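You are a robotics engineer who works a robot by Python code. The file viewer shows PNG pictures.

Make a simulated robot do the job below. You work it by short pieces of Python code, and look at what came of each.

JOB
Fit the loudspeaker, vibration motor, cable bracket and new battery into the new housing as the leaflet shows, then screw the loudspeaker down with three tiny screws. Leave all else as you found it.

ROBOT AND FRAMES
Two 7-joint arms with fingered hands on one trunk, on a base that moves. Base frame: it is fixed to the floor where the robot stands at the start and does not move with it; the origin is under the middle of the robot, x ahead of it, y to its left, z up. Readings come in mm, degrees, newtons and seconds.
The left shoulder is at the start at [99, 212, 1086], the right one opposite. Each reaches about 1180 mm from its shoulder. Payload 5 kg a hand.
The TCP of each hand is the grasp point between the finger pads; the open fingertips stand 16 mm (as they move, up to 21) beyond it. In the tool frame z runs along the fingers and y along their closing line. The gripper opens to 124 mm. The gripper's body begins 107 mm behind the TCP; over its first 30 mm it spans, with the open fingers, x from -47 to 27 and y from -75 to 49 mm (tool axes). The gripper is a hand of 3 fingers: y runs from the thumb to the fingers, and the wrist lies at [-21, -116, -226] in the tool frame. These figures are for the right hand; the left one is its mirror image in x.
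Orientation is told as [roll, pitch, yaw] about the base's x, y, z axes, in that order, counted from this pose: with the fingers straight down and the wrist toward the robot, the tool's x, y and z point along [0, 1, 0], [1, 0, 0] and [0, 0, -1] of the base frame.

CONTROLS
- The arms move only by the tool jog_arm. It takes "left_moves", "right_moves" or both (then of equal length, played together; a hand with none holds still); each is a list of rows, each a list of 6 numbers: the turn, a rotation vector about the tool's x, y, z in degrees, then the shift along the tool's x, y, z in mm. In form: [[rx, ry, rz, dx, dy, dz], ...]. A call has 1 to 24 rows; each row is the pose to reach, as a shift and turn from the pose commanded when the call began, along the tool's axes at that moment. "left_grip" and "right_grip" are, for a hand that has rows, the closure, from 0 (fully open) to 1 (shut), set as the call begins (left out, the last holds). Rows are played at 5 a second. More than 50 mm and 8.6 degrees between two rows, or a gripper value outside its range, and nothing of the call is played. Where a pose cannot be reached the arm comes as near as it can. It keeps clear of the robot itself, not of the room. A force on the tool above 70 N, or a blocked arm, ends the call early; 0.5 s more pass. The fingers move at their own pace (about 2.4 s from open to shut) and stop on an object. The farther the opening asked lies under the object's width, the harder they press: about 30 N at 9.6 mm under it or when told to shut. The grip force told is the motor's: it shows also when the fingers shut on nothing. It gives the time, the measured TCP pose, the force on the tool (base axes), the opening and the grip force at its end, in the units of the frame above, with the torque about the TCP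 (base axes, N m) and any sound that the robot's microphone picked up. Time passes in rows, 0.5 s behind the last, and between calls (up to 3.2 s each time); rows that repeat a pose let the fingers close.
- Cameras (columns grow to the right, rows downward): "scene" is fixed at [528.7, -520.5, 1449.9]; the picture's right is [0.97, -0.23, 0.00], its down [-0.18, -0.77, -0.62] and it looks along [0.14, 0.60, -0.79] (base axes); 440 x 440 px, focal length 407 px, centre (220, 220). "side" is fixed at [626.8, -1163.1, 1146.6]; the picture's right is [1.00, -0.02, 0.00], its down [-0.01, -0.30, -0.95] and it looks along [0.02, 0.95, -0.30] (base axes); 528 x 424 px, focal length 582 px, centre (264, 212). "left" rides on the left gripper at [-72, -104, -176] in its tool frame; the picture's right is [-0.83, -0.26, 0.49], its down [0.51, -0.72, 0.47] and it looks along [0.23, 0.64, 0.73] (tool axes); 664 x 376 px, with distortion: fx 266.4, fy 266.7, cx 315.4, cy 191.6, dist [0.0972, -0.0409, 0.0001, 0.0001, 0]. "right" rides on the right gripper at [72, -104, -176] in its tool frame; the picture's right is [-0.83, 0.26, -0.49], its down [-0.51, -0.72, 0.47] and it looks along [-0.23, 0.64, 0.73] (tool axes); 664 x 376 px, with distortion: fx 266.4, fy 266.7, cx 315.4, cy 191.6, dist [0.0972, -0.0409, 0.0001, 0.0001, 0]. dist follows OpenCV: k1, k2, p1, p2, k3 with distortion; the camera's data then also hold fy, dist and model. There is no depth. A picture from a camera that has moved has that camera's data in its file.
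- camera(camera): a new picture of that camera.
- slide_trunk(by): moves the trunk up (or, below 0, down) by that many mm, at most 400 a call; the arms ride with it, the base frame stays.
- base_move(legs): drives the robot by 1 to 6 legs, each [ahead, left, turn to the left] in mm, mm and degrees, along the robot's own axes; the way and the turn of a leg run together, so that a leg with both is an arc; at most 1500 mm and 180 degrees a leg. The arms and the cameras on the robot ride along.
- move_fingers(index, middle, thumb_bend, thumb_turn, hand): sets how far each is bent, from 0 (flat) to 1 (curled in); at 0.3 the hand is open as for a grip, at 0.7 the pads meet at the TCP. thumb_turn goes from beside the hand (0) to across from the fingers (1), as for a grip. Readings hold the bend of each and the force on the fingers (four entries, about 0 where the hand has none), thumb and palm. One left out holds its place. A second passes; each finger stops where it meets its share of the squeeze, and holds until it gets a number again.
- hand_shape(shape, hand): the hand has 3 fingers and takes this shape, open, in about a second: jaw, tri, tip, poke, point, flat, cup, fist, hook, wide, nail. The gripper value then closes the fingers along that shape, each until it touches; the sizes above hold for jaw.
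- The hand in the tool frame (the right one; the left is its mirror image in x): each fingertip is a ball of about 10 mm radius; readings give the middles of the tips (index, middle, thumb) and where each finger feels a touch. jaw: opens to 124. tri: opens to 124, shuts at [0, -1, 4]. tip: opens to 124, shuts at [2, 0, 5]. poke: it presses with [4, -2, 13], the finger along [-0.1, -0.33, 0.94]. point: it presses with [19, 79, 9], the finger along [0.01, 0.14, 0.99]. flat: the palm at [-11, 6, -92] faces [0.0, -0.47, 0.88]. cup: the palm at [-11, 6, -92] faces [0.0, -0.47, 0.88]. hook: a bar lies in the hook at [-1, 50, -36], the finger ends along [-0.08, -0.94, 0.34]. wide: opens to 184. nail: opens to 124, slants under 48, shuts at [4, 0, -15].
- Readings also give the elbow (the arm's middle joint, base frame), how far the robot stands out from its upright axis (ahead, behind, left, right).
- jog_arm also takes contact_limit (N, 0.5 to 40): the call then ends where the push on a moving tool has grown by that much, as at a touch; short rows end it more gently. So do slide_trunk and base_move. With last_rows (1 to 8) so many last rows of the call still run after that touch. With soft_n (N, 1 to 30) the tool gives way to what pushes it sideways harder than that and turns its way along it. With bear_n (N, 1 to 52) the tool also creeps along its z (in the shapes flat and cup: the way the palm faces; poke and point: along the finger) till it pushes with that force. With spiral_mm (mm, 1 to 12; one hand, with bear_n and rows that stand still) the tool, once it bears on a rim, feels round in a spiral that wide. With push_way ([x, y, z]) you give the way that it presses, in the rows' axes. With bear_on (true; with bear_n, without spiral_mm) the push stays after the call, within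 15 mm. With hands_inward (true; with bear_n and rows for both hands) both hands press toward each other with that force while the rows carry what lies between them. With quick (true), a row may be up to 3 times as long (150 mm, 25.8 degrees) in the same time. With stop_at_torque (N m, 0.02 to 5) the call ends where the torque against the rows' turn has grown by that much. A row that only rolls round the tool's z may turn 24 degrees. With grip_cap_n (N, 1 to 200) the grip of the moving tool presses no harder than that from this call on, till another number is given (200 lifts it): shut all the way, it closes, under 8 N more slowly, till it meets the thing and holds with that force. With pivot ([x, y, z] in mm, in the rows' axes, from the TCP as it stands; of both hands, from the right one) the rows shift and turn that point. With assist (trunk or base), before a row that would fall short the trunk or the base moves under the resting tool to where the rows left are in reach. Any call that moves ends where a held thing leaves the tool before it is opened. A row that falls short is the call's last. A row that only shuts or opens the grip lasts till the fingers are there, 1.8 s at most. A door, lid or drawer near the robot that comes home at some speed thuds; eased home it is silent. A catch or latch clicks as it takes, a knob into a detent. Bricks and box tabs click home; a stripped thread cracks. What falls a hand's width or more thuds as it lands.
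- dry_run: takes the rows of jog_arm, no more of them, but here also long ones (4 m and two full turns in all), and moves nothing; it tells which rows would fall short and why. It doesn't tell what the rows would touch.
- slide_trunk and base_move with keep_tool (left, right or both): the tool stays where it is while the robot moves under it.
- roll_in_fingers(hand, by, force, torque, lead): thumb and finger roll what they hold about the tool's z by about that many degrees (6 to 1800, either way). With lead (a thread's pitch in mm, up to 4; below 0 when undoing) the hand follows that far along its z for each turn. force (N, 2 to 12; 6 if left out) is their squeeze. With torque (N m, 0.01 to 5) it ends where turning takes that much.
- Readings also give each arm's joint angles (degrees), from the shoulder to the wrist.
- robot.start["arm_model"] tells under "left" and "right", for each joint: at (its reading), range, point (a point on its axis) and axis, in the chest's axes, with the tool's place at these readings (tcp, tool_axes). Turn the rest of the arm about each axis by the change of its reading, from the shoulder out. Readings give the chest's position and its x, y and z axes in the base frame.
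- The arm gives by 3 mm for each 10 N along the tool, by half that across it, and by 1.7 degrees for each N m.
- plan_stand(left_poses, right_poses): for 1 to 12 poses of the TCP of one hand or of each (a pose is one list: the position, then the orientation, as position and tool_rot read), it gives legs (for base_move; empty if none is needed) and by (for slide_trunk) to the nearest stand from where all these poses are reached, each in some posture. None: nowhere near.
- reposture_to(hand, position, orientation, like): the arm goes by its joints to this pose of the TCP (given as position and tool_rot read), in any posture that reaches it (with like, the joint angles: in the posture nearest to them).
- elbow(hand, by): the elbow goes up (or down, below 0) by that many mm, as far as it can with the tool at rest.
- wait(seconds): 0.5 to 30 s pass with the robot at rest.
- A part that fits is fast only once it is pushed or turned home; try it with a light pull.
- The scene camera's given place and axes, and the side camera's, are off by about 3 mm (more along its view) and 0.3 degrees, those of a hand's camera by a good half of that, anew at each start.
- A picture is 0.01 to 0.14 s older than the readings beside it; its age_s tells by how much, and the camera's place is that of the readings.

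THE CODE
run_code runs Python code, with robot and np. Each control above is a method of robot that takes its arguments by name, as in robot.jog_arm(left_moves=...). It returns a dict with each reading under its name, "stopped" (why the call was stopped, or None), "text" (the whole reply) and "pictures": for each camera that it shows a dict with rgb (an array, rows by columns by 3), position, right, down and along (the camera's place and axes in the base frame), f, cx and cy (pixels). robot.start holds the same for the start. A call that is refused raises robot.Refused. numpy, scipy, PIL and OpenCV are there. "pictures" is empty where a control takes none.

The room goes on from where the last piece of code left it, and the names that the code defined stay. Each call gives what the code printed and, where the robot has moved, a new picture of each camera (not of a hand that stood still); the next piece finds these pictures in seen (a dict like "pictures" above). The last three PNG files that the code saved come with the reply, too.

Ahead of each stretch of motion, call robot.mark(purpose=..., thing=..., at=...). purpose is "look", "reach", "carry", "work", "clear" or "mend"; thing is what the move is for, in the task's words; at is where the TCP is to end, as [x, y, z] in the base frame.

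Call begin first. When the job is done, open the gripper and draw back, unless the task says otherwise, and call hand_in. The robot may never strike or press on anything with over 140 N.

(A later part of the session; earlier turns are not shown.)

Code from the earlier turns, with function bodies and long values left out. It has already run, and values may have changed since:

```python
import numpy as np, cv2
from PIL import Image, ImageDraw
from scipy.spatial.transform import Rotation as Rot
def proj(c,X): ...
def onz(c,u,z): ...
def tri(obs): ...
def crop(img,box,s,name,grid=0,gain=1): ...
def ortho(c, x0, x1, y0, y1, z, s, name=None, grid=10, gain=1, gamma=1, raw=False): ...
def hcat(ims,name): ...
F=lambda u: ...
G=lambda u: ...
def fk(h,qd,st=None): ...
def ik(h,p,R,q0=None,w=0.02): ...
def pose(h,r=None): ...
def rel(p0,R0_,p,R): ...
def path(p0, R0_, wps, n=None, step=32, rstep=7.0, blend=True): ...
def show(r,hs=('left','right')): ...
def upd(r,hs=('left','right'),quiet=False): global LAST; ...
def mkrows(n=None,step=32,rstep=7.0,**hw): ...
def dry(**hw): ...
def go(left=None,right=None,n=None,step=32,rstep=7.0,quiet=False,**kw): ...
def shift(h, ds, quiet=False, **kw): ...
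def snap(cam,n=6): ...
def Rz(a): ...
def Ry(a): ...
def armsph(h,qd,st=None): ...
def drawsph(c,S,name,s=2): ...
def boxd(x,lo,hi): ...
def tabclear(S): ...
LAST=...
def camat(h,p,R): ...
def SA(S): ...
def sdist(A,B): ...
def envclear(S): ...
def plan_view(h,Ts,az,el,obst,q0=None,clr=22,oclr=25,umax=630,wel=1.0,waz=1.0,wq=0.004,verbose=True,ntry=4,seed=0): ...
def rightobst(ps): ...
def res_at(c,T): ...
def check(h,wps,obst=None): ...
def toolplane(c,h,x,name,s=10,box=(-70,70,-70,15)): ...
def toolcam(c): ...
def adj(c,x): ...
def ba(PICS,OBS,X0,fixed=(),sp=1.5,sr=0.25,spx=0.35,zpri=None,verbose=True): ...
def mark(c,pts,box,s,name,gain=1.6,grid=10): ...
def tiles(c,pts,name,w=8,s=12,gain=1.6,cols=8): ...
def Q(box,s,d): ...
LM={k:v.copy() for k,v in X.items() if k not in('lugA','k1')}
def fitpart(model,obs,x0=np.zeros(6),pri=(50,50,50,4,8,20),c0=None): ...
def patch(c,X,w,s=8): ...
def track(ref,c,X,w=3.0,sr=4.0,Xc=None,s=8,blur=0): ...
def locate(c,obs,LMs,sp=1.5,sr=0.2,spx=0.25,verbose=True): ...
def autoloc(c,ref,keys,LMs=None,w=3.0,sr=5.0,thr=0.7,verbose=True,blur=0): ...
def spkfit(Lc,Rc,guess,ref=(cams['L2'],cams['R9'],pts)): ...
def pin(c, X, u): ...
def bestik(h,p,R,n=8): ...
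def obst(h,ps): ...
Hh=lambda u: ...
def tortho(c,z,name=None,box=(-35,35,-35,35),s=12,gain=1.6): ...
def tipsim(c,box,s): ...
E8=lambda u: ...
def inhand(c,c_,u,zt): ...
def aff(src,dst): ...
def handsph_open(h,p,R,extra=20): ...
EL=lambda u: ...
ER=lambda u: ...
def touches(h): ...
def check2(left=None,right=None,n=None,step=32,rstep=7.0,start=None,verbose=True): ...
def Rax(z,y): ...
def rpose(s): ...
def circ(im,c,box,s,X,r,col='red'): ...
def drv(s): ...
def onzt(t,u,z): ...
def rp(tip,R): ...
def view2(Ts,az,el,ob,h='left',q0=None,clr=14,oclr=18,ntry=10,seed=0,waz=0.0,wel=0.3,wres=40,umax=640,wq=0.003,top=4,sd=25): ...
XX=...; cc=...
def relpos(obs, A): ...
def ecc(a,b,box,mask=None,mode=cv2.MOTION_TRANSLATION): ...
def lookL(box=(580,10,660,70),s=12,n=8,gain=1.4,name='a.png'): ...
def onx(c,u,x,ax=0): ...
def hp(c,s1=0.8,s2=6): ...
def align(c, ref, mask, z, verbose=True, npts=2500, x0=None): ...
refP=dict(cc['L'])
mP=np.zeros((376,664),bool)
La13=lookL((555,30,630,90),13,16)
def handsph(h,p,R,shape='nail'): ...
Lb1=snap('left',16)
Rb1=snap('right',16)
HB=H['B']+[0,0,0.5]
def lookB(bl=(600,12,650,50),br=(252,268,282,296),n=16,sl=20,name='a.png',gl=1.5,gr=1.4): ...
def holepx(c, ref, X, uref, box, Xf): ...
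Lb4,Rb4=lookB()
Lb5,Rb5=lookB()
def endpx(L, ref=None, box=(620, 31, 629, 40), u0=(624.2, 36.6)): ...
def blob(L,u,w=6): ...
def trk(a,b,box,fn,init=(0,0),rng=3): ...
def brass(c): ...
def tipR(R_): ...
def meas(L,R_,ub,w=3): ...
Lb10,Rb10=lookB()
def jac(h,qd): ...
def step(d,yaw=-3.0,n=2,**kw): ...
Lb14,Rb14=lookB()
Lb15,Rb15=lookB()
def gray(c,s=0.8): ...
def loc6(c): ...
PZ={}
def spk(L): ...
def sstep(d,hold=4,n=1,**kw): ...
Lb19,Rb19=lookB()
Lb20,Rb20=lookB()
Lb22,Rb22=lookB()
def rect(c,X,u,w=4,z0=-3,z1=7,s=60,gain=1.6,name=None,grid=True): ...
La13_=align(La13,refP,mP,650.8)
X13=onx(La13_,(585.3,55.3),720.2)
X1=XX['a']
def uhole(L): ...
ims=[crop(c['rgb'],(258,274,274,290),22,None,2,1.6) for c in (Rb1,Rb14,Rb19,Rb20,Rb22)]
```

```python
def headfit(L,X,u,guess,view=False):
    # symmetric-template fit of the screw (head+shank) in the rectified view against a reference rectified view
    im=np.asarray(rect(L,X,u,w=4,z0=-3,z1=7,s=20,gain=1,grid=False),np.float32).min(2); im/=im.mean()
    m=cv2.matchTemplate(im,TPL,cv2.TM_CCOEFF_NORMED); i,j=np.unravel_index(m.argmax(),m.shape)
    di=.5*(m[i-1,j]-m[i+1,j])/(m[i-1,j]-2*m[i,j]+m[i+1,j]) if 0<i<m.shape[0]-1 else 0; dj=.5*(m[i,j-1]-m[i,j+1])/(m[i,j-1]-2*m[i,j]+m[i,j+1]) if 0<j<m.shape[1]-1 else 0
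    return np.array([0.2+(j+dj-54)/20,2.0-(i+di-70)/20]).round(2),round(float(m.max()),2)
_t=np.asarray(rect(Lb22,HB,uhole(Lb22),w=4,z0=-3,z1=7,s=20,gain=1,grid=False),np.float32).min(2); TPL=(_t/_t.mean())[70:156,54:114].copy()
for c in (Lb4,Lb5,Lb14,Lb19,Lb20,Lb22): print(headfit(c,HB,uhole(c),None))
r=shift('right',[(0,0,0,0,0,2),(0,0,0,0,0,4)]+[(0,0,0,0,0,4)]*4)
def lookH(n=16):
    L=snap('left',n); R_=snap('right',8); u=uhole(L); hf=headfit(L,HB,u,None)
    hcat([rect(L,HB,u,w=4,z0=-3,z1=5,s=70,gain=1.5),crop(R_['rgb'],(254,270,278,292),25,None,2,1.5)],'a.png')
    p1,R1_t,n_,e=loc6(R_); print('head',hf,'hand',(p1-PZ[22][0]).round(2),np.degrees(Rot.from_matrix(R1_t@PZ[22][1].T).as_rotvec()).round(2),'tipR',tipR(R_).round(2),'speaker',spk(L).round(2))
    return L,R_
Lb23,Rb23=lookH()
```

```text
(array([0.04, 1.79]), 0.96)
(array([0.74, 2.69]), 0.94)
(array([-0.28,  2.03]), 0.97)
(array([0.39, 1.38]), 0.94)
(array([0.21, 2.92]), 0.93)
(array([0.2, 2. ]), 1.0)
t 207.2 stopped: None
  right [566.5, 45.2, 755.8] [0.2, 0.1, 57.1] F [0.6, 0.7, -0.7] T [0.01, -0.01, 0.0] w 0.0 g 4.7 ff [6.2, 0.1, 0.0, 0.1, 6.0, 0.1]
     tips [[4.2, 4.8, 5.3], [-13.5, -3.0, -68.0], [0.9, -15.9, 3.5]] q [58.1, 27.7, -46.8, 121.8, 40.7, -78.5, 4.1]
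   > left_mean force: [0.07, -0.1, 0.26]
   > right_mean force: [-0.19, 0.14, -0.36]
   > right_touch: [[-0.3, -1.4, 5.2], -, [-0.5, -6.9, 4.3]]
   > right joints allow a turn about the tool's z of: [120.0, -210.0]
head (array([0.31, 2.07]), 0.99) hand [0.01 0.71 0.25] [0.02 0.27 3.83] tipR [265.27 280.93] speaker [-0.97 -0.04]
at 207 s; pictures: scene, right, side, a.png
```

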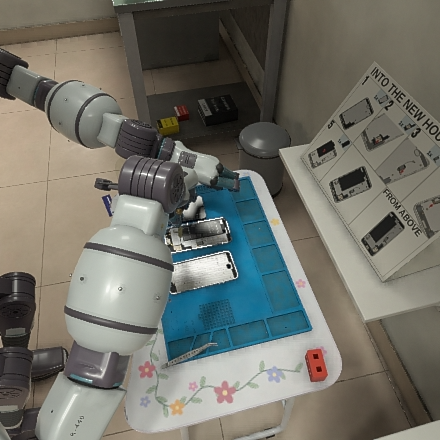

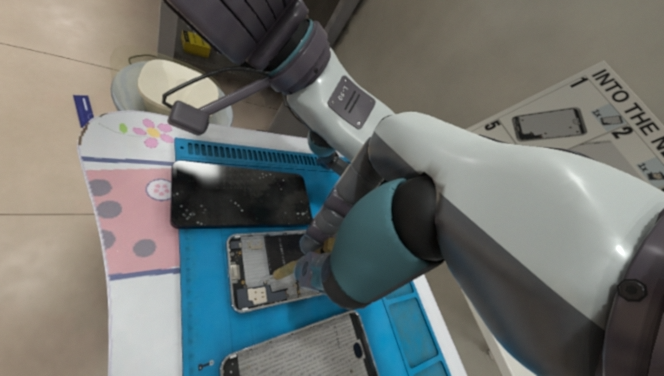

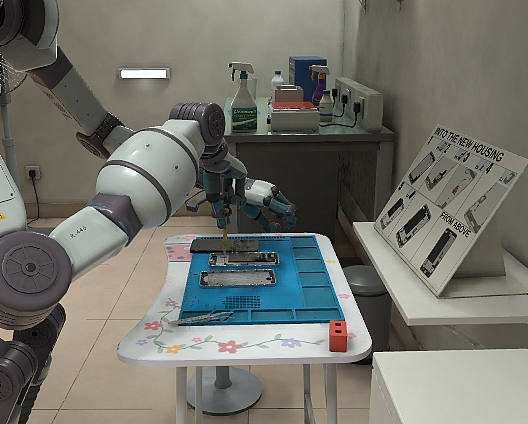

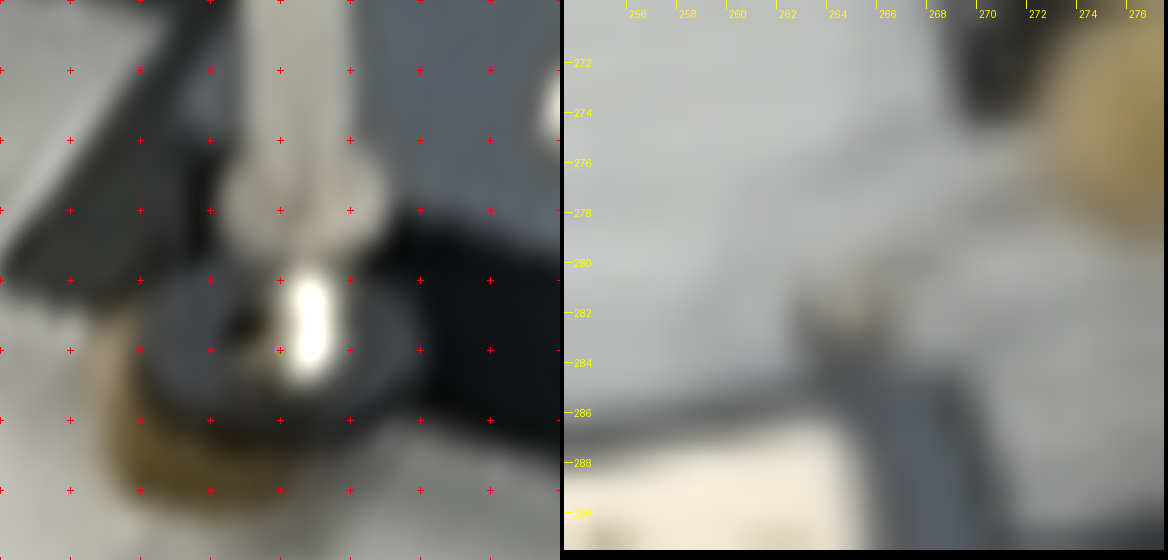

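```python
EU=np.array([0.978,-0.208,0]); EV=np.array([0.208,0.978,0]); EZ=np.array([0,0,1.])
def cell(u,v,z,hold=4,**kw): 
    d=u*EU+v*EV+z*EZ; return shift('right',[d]*(hold+1),**kw)
r=cell(1,0,0)
Lb24,Rb24=lookH()
```

```text
t 208.3 stopped: None
  right [566.9, 46.1, 755.4] [0.2, 0.1, 57.1] F [-0.9, -0.4, 0.4] T [-0.01, -0.01, 0.01] w 0.0 g 4.8 ff [6.1, 0.0, 0.1, 0.1, 5.9, 0.1]
     tips [[4.2, 4.8, 5.3], [-13.5, -3.0, -68.0], [0.9, -15.9, 3.5]] q [58.2, 27.7, -46.7, 121.7, 40.8, -78.4, 4.0]
   > left_mean force: [0.19, 0.08, 0.33]
   > right_mean force: [0.11, 0.04, -0.04]
   > right_touch: [[0.1, -1.1, 4.9], -, [-1.0, -7.2, 4.6]]
   > right joints allow a turn about the tool's z of: [120.0, -210.0]
head (array([-0.66,  2.32]), 0.97) hand [ 1.39  0.36 -0.11] [0.06 0.26 3.84] tipR [265.37 280.79] speaker [-0.98 -0.08]
at 208 s; pictures: scene, side, a.png
```

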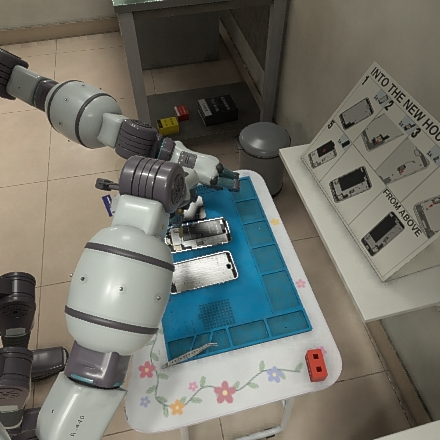

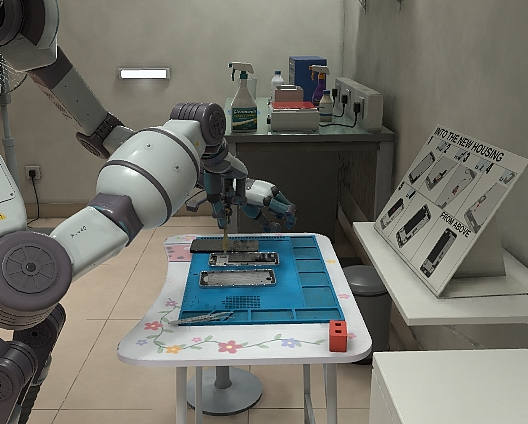

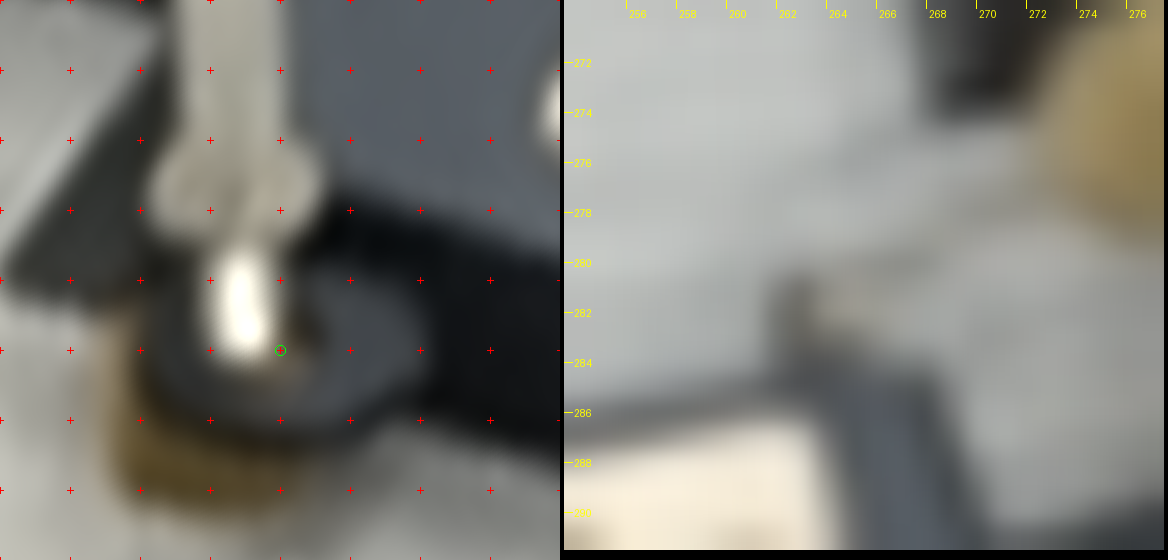

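```python
r=sstep((-0.33,-0.43,0.05),4,1)
Lb25,Rb25=lookH()
```

```text
t 209.4 stopped: None
  right [567.5, 45.6, 752.9] [0.2, 0.1, 57.0] F [0.6, -0.1, -0.2] T [-0.02, -0.01, 0.02] w 0.0 g 4.3 ff [6.1, 0.1, 0.0, 0.0, 5.8, 0.1]
     tips [[4.2, 4.8, 5.3], [-13.5, -3.0, -68.0], [0.9, -15.9, 3.5]] q [58.1, 27.8, -46.7, 121.7, 40.9, -78.4, 3.9]
   > left_mean force: [-0.22, -0.18, -0.15]
   > right_mean force: [0.02, 0.02, -0.37]
   > right_touch: [[-0.2, -0.9, 4.3], -, [-2.0, -6.5, 4.0]]
   > right joints allow a turn about the tool's z of: [120.0, -210.0]
head (array([0.03, 2.71]), 0.95) hand [ 1.12 -0.6  -0.18] [0.03 0.27 3.83] tipR [265.44 280.84] speaker [-0.99 -0.06]
at 209 s; pictures: scene, side, a.png
```

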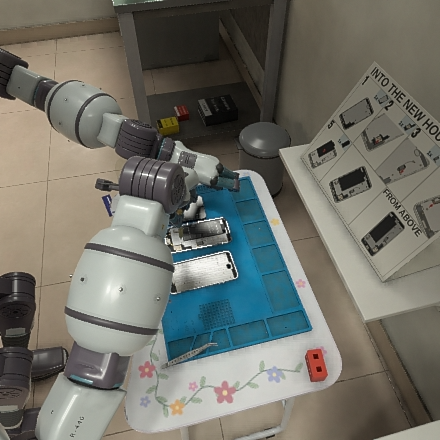

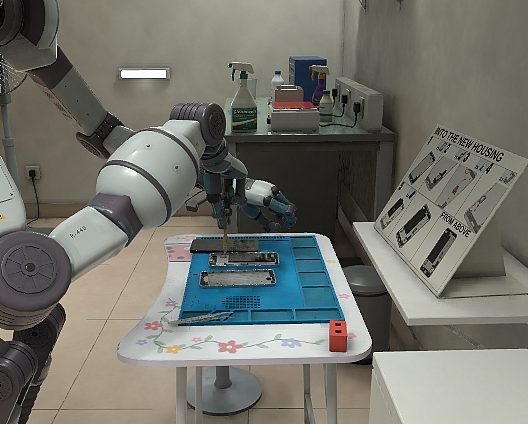

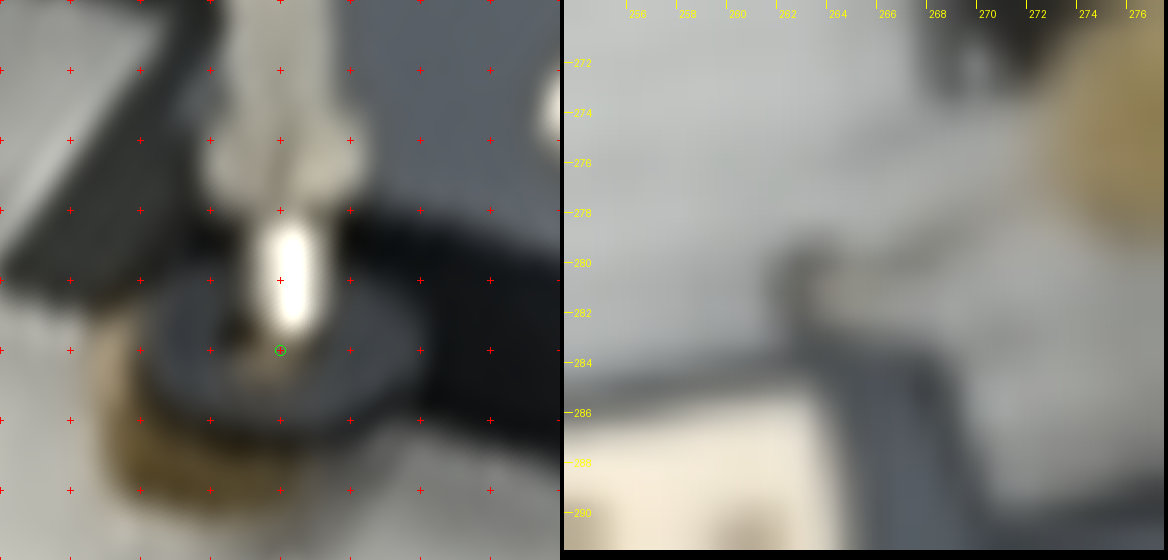

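```python
import inspect
L,R_=lookH()
Image.fromarray(np.clip(L['rgb'],0,255).astype(np.uint8)).resize((1328,752)).save('b.png')
Image.fromarray(np.clip(R_['rgb'],0,255).astype(np.uint8)).resize((1328,752)).save('c.png')
print(pose('right'), LAST['right_position'], LAST['right_tool_rot'], LAST["right joints allow a turn about the tool's z of"])
print(LAST['text'])
```

```text
head (array([0.03, 2.71]), 0.95) hand [ 1.12 -0.59 -0.18] [0.03 0.27 3.83] tipR [265.4  280.84] speaker [-0.99 -0.05]
(array([567.5,  45.6, 752.9]), array([[-0.84,  0.54, -0.  ],
       [ 0.54,  0.84,  0.  ],
       [ 0.  , -0.  , -1.  ]])) [567.5, 45.6, 752.9] [0.2, 0.1, 57.0] [120.0, -210.0]
t: 209.4
left_position: [706.8, 160.1, 692.7]
left_tool_rot: [32.1, -26.3, -47.8]
left_wrist_force: [-0.4, -0.1, 0.5]
left_mean force: [-0.22, -0.18, -0.15]
left_ft_torque: [0.01, -0.02, 0.0]
left_width: 23.7
left_grasp_force: 0.1
left_shape: nail
left_bend: [0.72, 0.93, 0.5, 1.0]
left_finger forces: [0.1, 0.0, 0.0, 0.0, 0.1, 0.0]
left_fingertips: [[-5.2, 20.9, -14.3], [13.2, -4.9, -56.4], [-3.4, -22.6, -16.0]]
left_joint angles: [43.7, 46.6, -43.7, 114.5, -10.1, -31.7, 26.5]
left_elbow: [183.7, 541.8, 856.0]
right_position: [567.5, 45.6, 752.9]
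right_tool_rot: [0.2, 0.1, 57.0]
right_wrist_force: [0.6, -0.1, -0.2]
right_mean force: [0.02, 0.02, -0.37]
right_ft_torque: [-0.02, -0.01, 0.02]
right_width: 0.0
right_grasp_force: 4.3
right_shape: tip
right_bend: [0.67, 0.99, 0.67, 1.0]
right_finger forces: [6.1, 0.1, 0.0, 0.0, 5.8, 0.1]
right_fingertips: [[4.2, 4.8, 5.3], [-13.5, -3.0, -68.0], [0.9, -15.9, 3.5]]
right_touch: [[-0.2, -0.9, 4.3], -, [-2.0, -6.5, 4.0]]
right_joint angles: [58.1, 27.8, -46.7, 121.7, 40.9, -78.4, 3.9]
right_elbow: [303.4, -412.4, 816.2]
right joints allow a turn about the tool's z of: [120.0, -210.0]
trunk travel left (down, up): [-384.0, 179.0]
robot x, y, heading: [3.0, -4.3, -0.1]
stands out: [735.0, 276.0, 638.0, 503.0]
chest position: [64.3, 1.1, 1200.5]
chest axes: [[0.8601, 0.0, -0.5101], [0.0, 1.0, 0.0], [0.5101, 0.0, 0.8601]]
at 209 s; pictures: a.png, b.png, c.png
```

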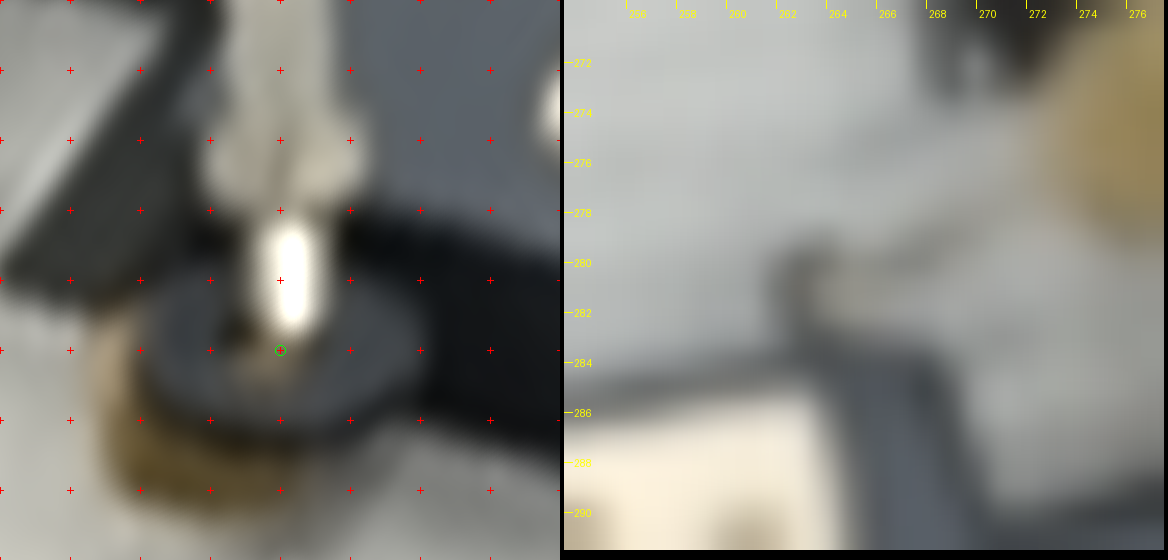

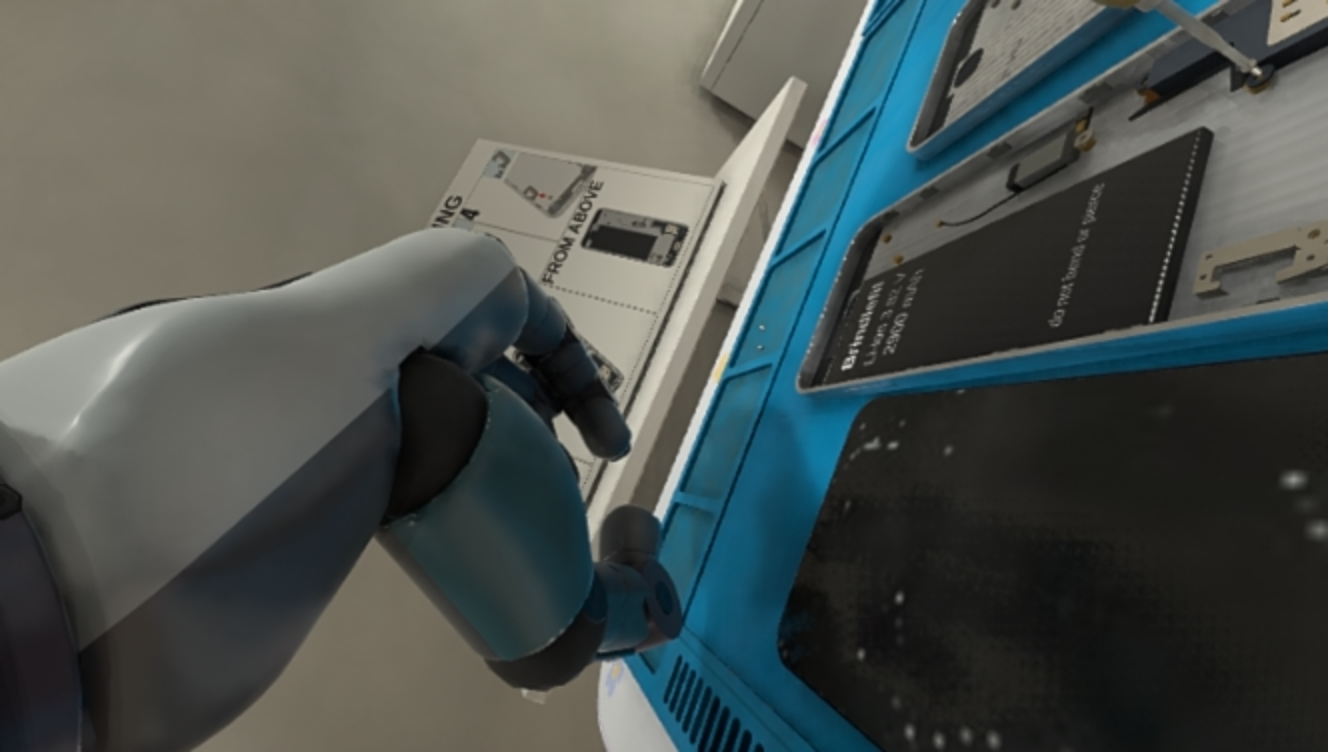

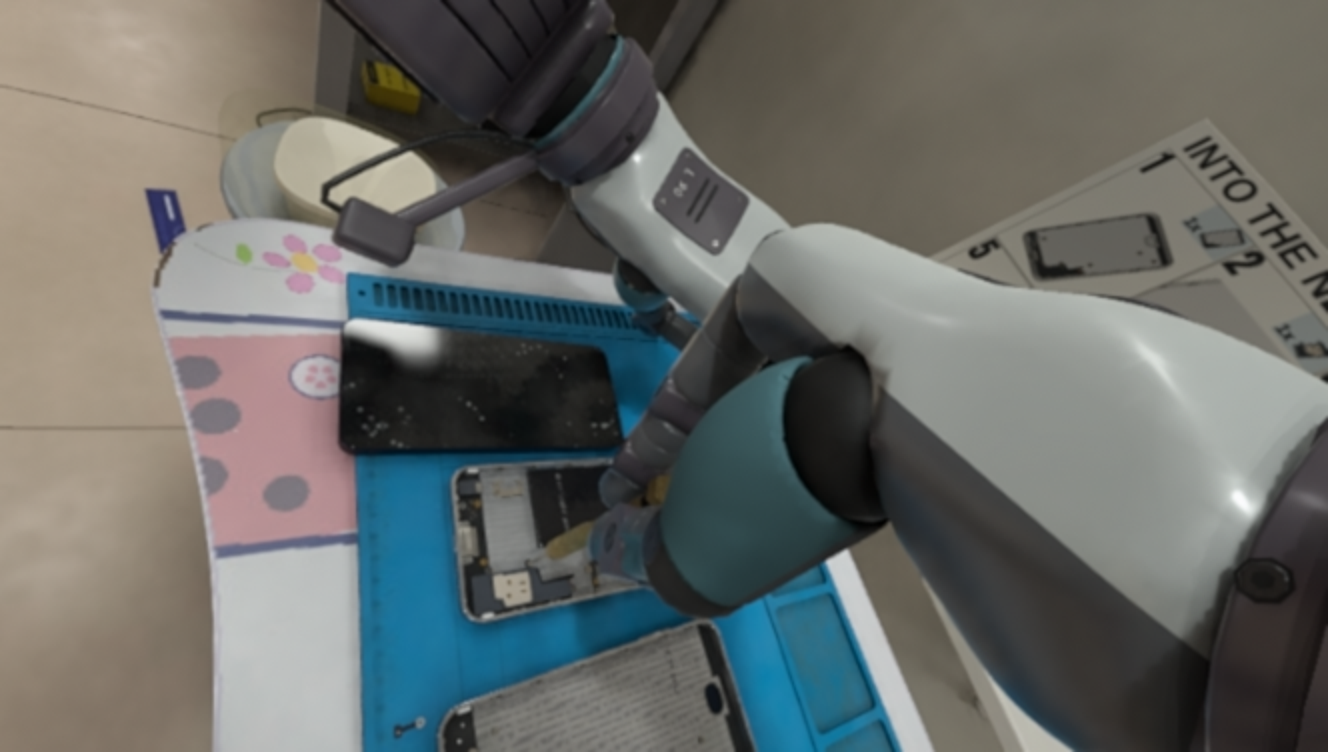

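```python
robot.mark(purpose='carry',thing='first tiny screw into loudspeaker lug',at=[567.4,46.1,752.2])
r=sstep((-0.05,0.55,-0.7),hold=4,n=1)
Lb26,Rb26=lookH()
```

```text
t 210.5 stopped: None
  right [566.3, 47.0, 752.4] [0.2, 0.1, 57.1] F [0.2, -0.3, 0.7] T [-0.01, 0.01, 0.04] w 0.0 g 4.5 ff [6.2, 0.0, 0.1, 0.0, 5.9, 0.1]
     tips [[4.2, 4.8, 5.3], [-13.5, -3.0, -68.0], [0.9, -15.9, 3.5]] q [58.1, 27.7, -46.8, 121.6, 40.8, -78.3, 3.9]
   > left_mean force: [0.02, -0.03, -0.3]
   > right_mean force: [0.2, 0.15, 0.14]
   > right_touch: [[-0.1, -1.1, 4.6], -, [-1.3, -6.5, 4.1]]
   > right joints allow a turn about the tool's z of: [120.0, -210.0]
head (array([-0.94,  2.25]), 0.7) hand [ 1.39  0.39 -1.18] [0.05 0.27 3.83] tipR [261.64 274.49] speaker [-1.88  0.19]
at 214 s; pictures: scene, side, a.png
```

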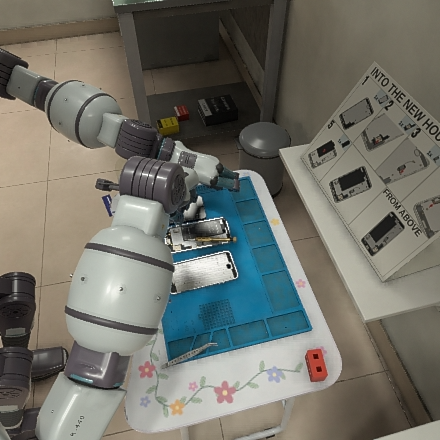

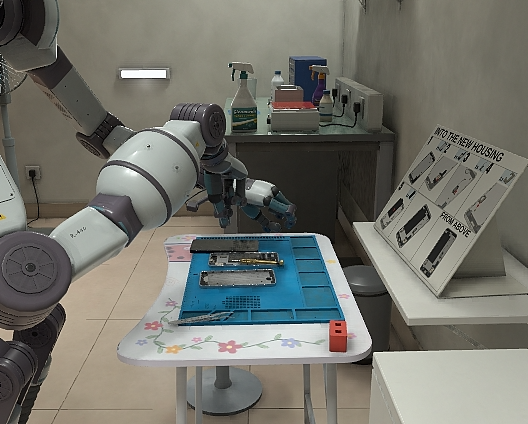

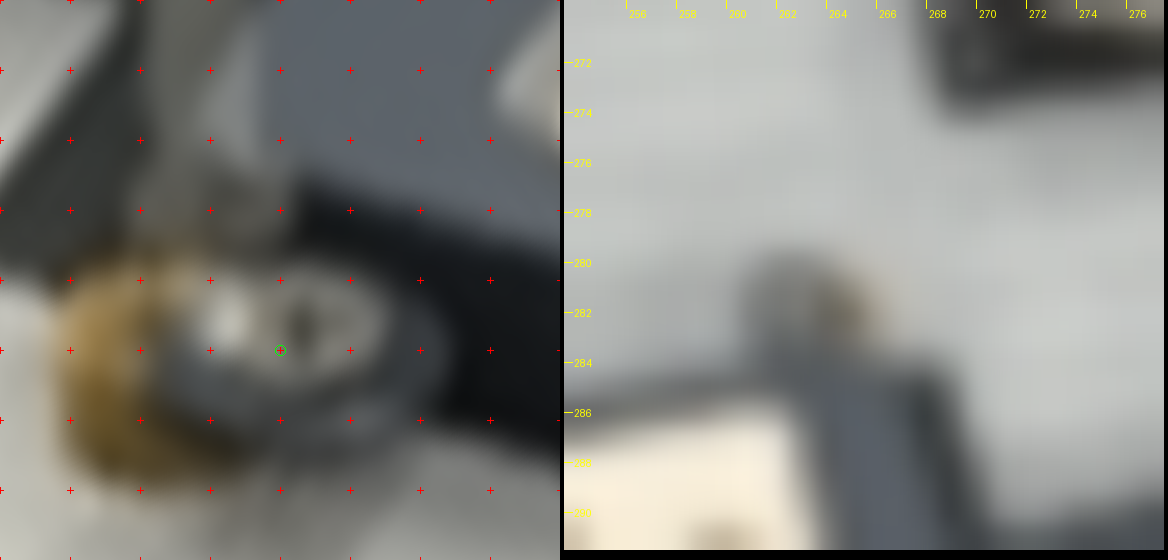

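```python
L=snap('left',16); R_=snap('right',16); S=snap('scene',8); Sd=snap('side',8)
Image.fromarray(np.clip(L['rgb']*1.3,0,255).astype(np.uint8)).resize((1328,752),Image.LANCZOS).save('a.png')
Image.fromarray(np.clip(R_['rgb'],0,255).astype(np.uint8)).resize((1328,752),Image.LANCZOS).save('b.png')
hcat([crop(S['rgb'],(150,190,270,300),6,None,10,1.2),crop(Sd['rgb'],(190,200,310,300),6,None,10,1.2)],'c.png')
r=robot.wait(seconds=0.5); upd(r,('right',)); print(r['text'])
```

```text
t 214.3 stopped: None
  right [566.3, 47.0, 752.4] [0.2, 0.1, 57.1] F [-0.6, -0.6, 0.1] T [0.02, 0.02, -0.01] w 0.0 g 9.8 ff [0.0, 0.1, 0.0, 0.0, 0.1, 0.0]
     tips [[3.8, 1.9, 5.5], [-12.0, -4.3, -68.8], [0.5, -8.2, 2.8]] q [58.1, 27.7, -46.8, 121.6, 40.8, -78.3, 3.9]
   > left_mean force: [0.06, 0.04, 0.08]
   > right_mean force: [-0.02, -0.46, -0.31]
t: 214.3
left_position: [706.8, 160.1, 692.7]
left_tool_rot: [32.1, -26.3, -47.8]
left_wrist_force: [0.3, 0.6, 0.5]
left_mean force: [0.06, 0.04, 0.08]
left_ft_torque: [-0.01, -0.02, -0.04]
left_width: 23.7
left_grasp_force: 0.1
left_shape: nail
left_bend: [0.72, 0.93, 0.5, 1.0]
left_finger forces: [0.0, 0.1, 0.1, 0.1, 0.0, 0.0]
left_fingertips: [[-5.2, 20.9, -14.3], [13.2, -4.9, -56.4], [-3.4, -22.6, -16.0]]
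left_joint angles: [43.7, 46.6, -43.7, 114.5, -10.1, -31.7, 26.5]
left_elbow: [183.7, 541.8, 856.0]
right_position: [566.3, 47.0, 752.4]
right_tool_rot: [0.2, 0.1, 57.1]
right_wrist_force: [-0.6, -0.6, 0.1]
right_mean force: [-0.02, -0.46, -0.31]
right_ft_torque: [0.02, 0.02, -0.01]
right_width: 0.0
right_grasp_force: 9.8
right_shape: tip
right_bend: [0.7, 0.99, 0.7, 1.0]
right_finger forces: [0.0, 0.1, 0.0, 0.0, 0.1, 0.0]
right_fingertips: [[3.8, 1.9, 5.5], [-12.0, -4.3, -68.8], [0.5, -8.2, 2.8]]
right_joint angles: [58.1, 27.7, -46.8, 121.6, 40.8, -78.3, 3.9]
right_elbow: [302.1, -410.6, 814.5]
trunk travel left (down, up): [-384.0, 179.0]
robot x, y, heading: [3.0, -4.3, -0.1]
stands out: [735.0, 276.0, 638.0, 502.0]
chest position: [64.3, 1.1, 1200.5]
chest axes: [[0.8601, 0.0, -0.5101], [0.0, 1.0, 0.0], [0.5101, 0.0, 0.8601]]
at 215 s; pictures: scene, side, a.png, b.png, c.png
```

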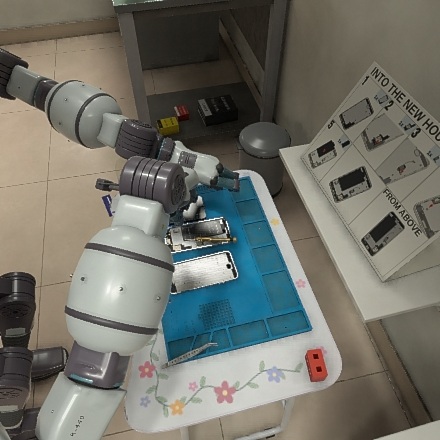

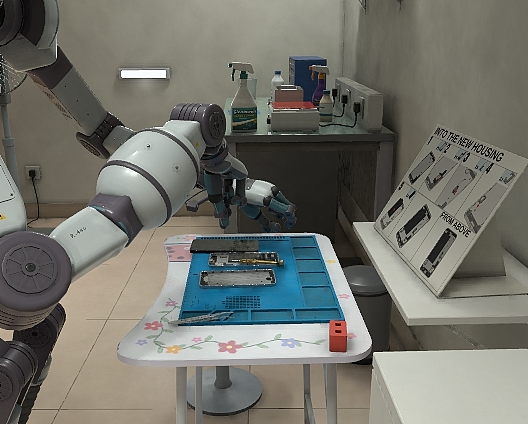

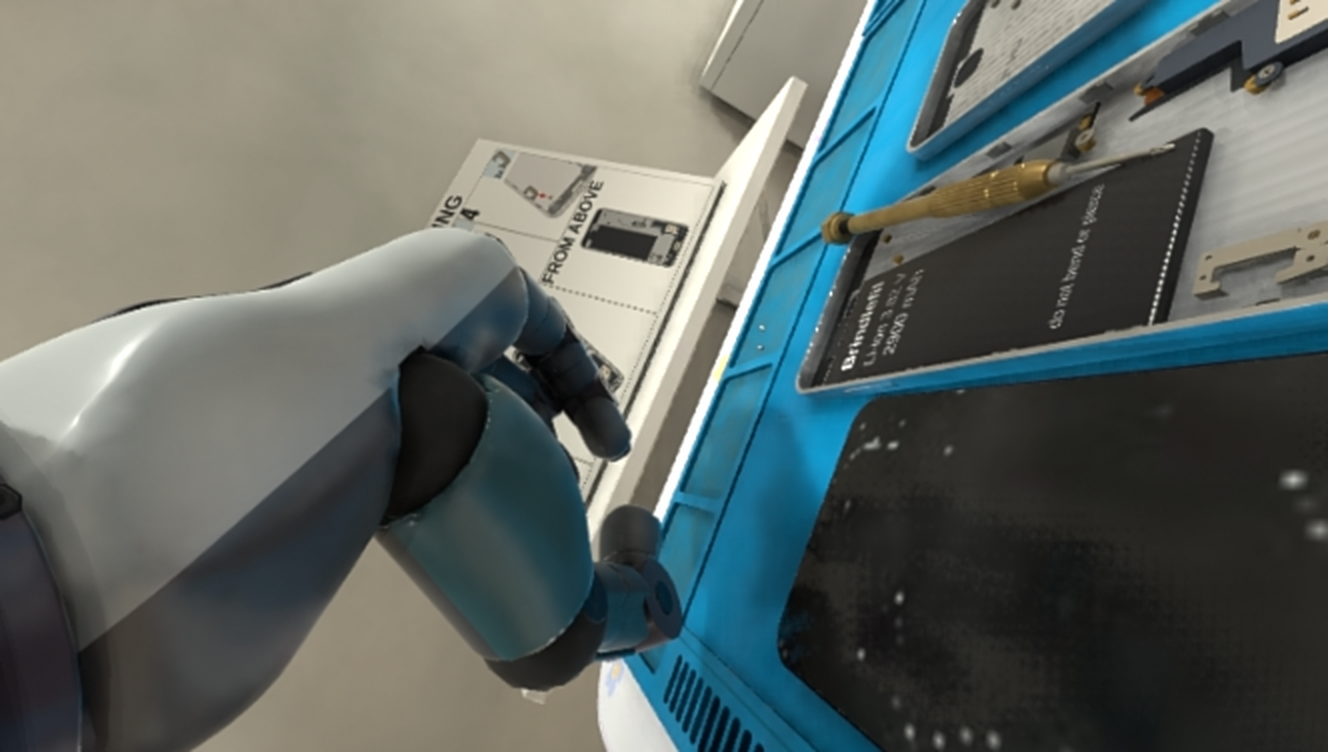

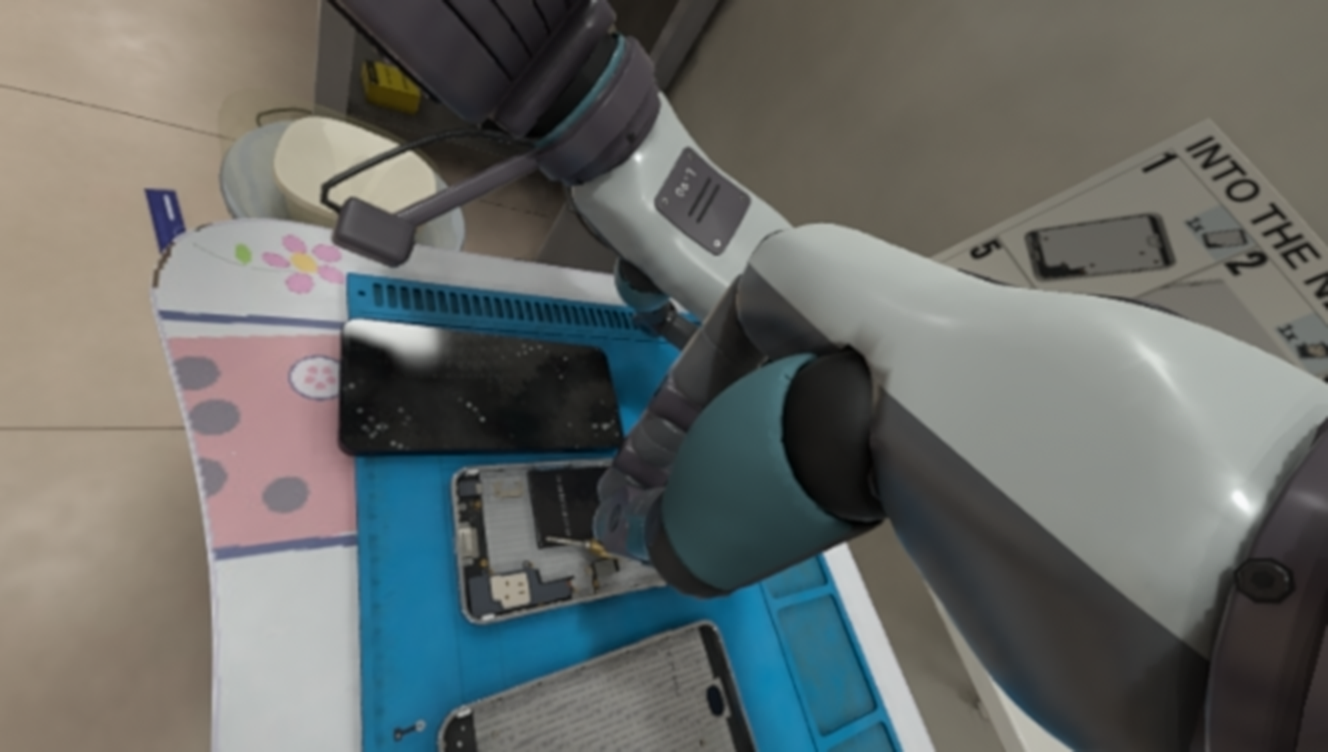

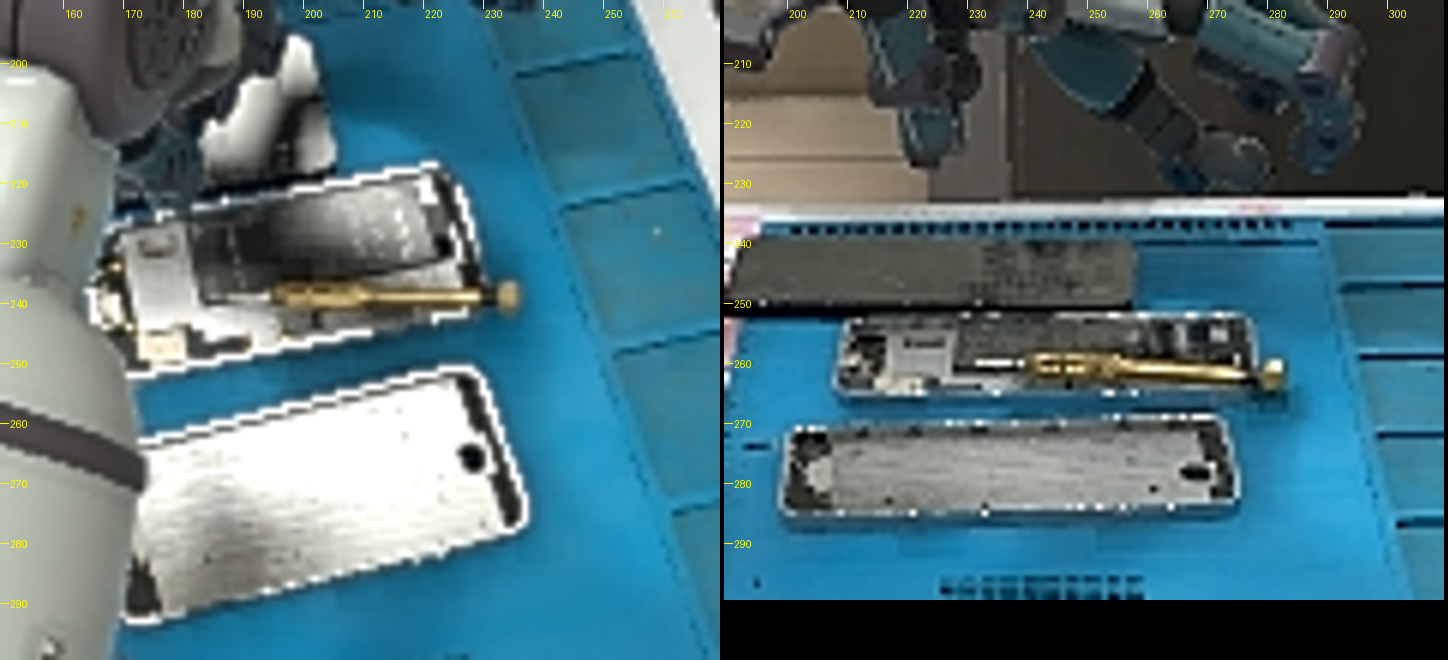

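```python
Lf1=snap('left',24); Rf1=snap('right',24)
hcat([crop(Lf1['rgb'],(610,20,655,58),16,None,5,1.6),crop(Lf1['rgb'],(560,58,605,96),16,None,5,1.6)],'a.png')
hcat([crop(Lf1['rgb'],(490,30,664,160),5,None,10,1.6),],'b.png')
hcat([crop(Lb25['rgb'],(490,30,664,160),5,None,10,1.6),],'c.png')
```

```text
at 215 s; pictures: a.png, b.png, c.png
```

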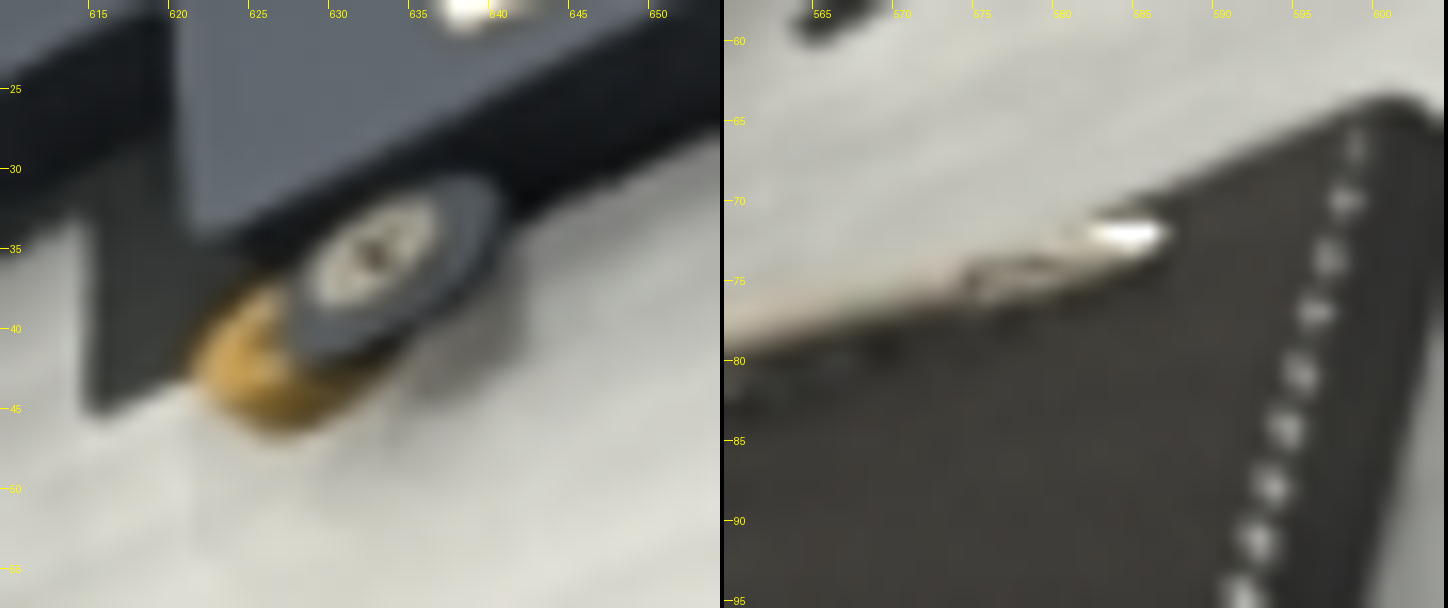

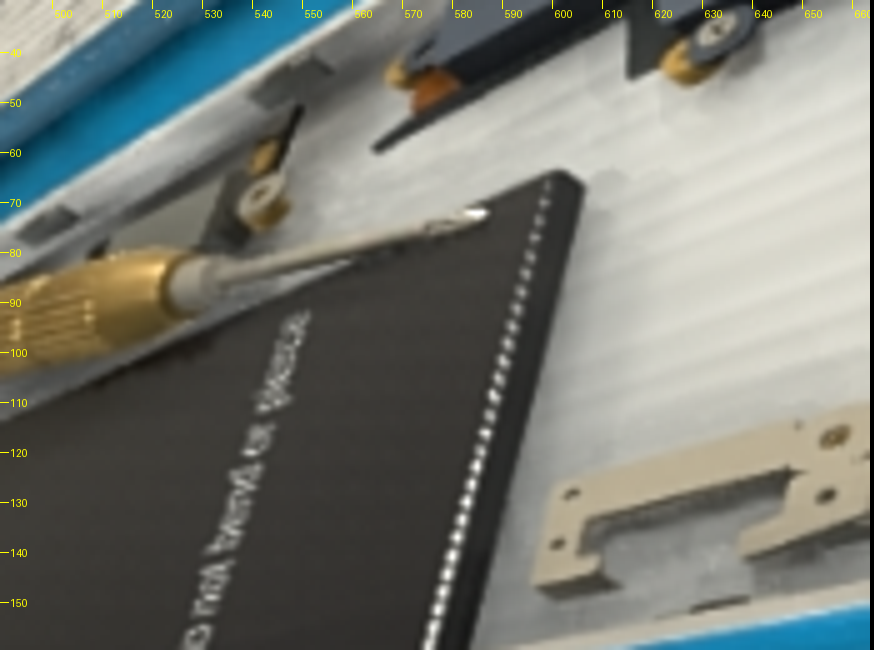

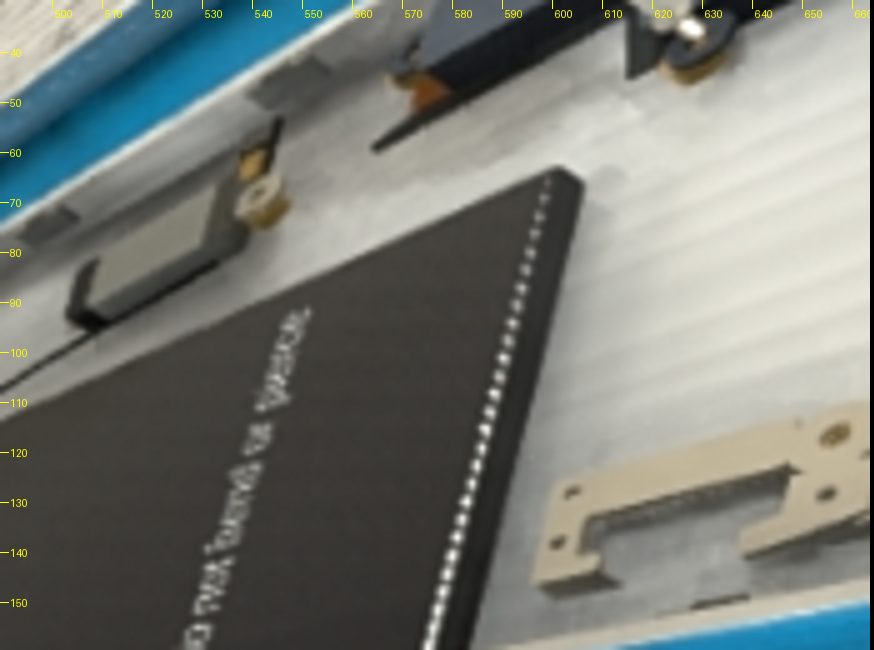

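```python
hcat([crop(Lf1['rgb'],(400,60,600,135),7,None,10,1.6)],'a.png')
hcat([crop(Rf1['rgb'],(260,250,330,300),10,None,5,1.4)],'b.png')
```

```text
at 215 s; pictures: a.png, b.png
```

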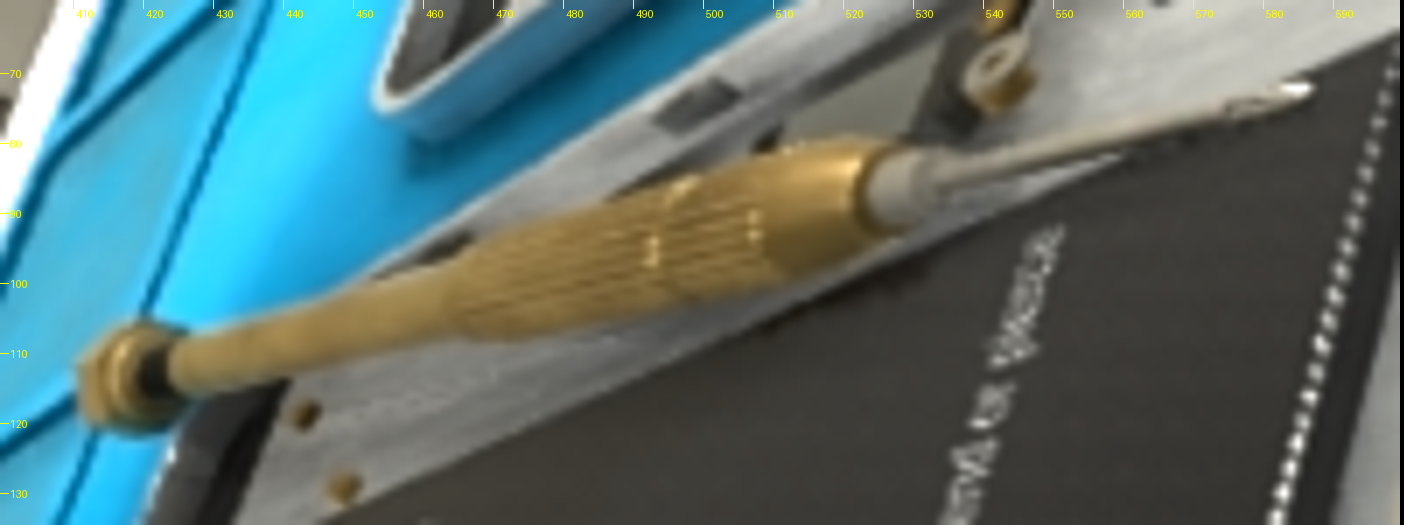

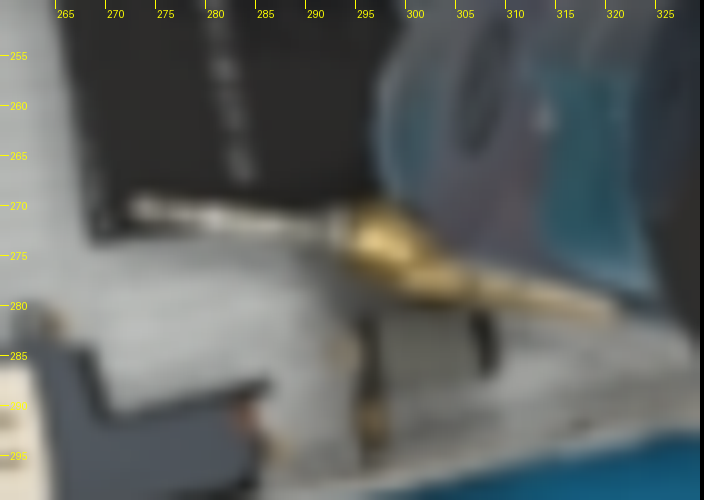

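```python
Lp=pin(Lf1,HB,(627.1,35.5)); 
pt,Rt,n_,e=loc6(Rf1); print(pt,n_,e); Rp=dict(Rf1); Rp.update(camat('right',pt,Rt))
for k in ('bG','bH','bI','bC'): print(k,proj(Lp,LM[k]).round(1),proj(Rp,LM[k]).round(1))
Xt,e=tri([(Lp,(586.5,71.8)),(Rp,(272,269.6))]); print('tip',Xt,e)
Xc,e=tri([(Lp,(523.5,85.8)),(Rp,(293.8,272.2))]); print('collet/gold',Xc,e)
S=snap('scene',8); Sd=snap('side',8)
Xk,e=tri([(Lp,(416,113)),(S,(233.6,238.2)),(Sd,(280.3,261.6))]); print('cap',Xk,e)
for z in (659,660,661,662): print(z,onz(Lp,(416,113),z).round(1),onz(Lp,(437,108.5),z).round(1),onz(Lp,(495,93.5),z).round(1))
ortho(Lp,560,710,10,100,657,9,'a.png',gain=1.5)
```

```text
[564.97  46.58 753.1 ] 76 0.15580249632925813
bG [542.9  67.7] [294.2 282.2]
bH [448.9 126.9] [333.6 267.1]
bI [443.5 116.6] [344.1 277.1]
bC [570.8  39.6] [287.7 292.2]
tip [571.39  55.23 652.  ] [array([ 4.34, -1.43]), array([ 1.07, -0.55])]
collet/gold [595.72  48.81 654.7 ] [array([ 4.18, -1.49]), array([ 1.22, -0.81])]
cap [687.69  23.83 660.79] [array([ 1.47, -0.94]), array([-0.8 , -0.17]), array([ 1.21, -0.18])]
659 [693.9  20.8 659. ] [662.1  32.  659. ] [609.3  48.9 659. ]
660 [691.6  22.4 660. ] [660.1  33.5 660. ] [607.9  50.2 660. ]
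661 [689.3  24.1 661. ] [658.2  35.  661. ] [606.6  51.5 661. ]
662 [686.9  25.8 662. ] [656.2  36.6 662. ] [605.3  52.9 662. ]
at 215 s; pictures: a.png
```

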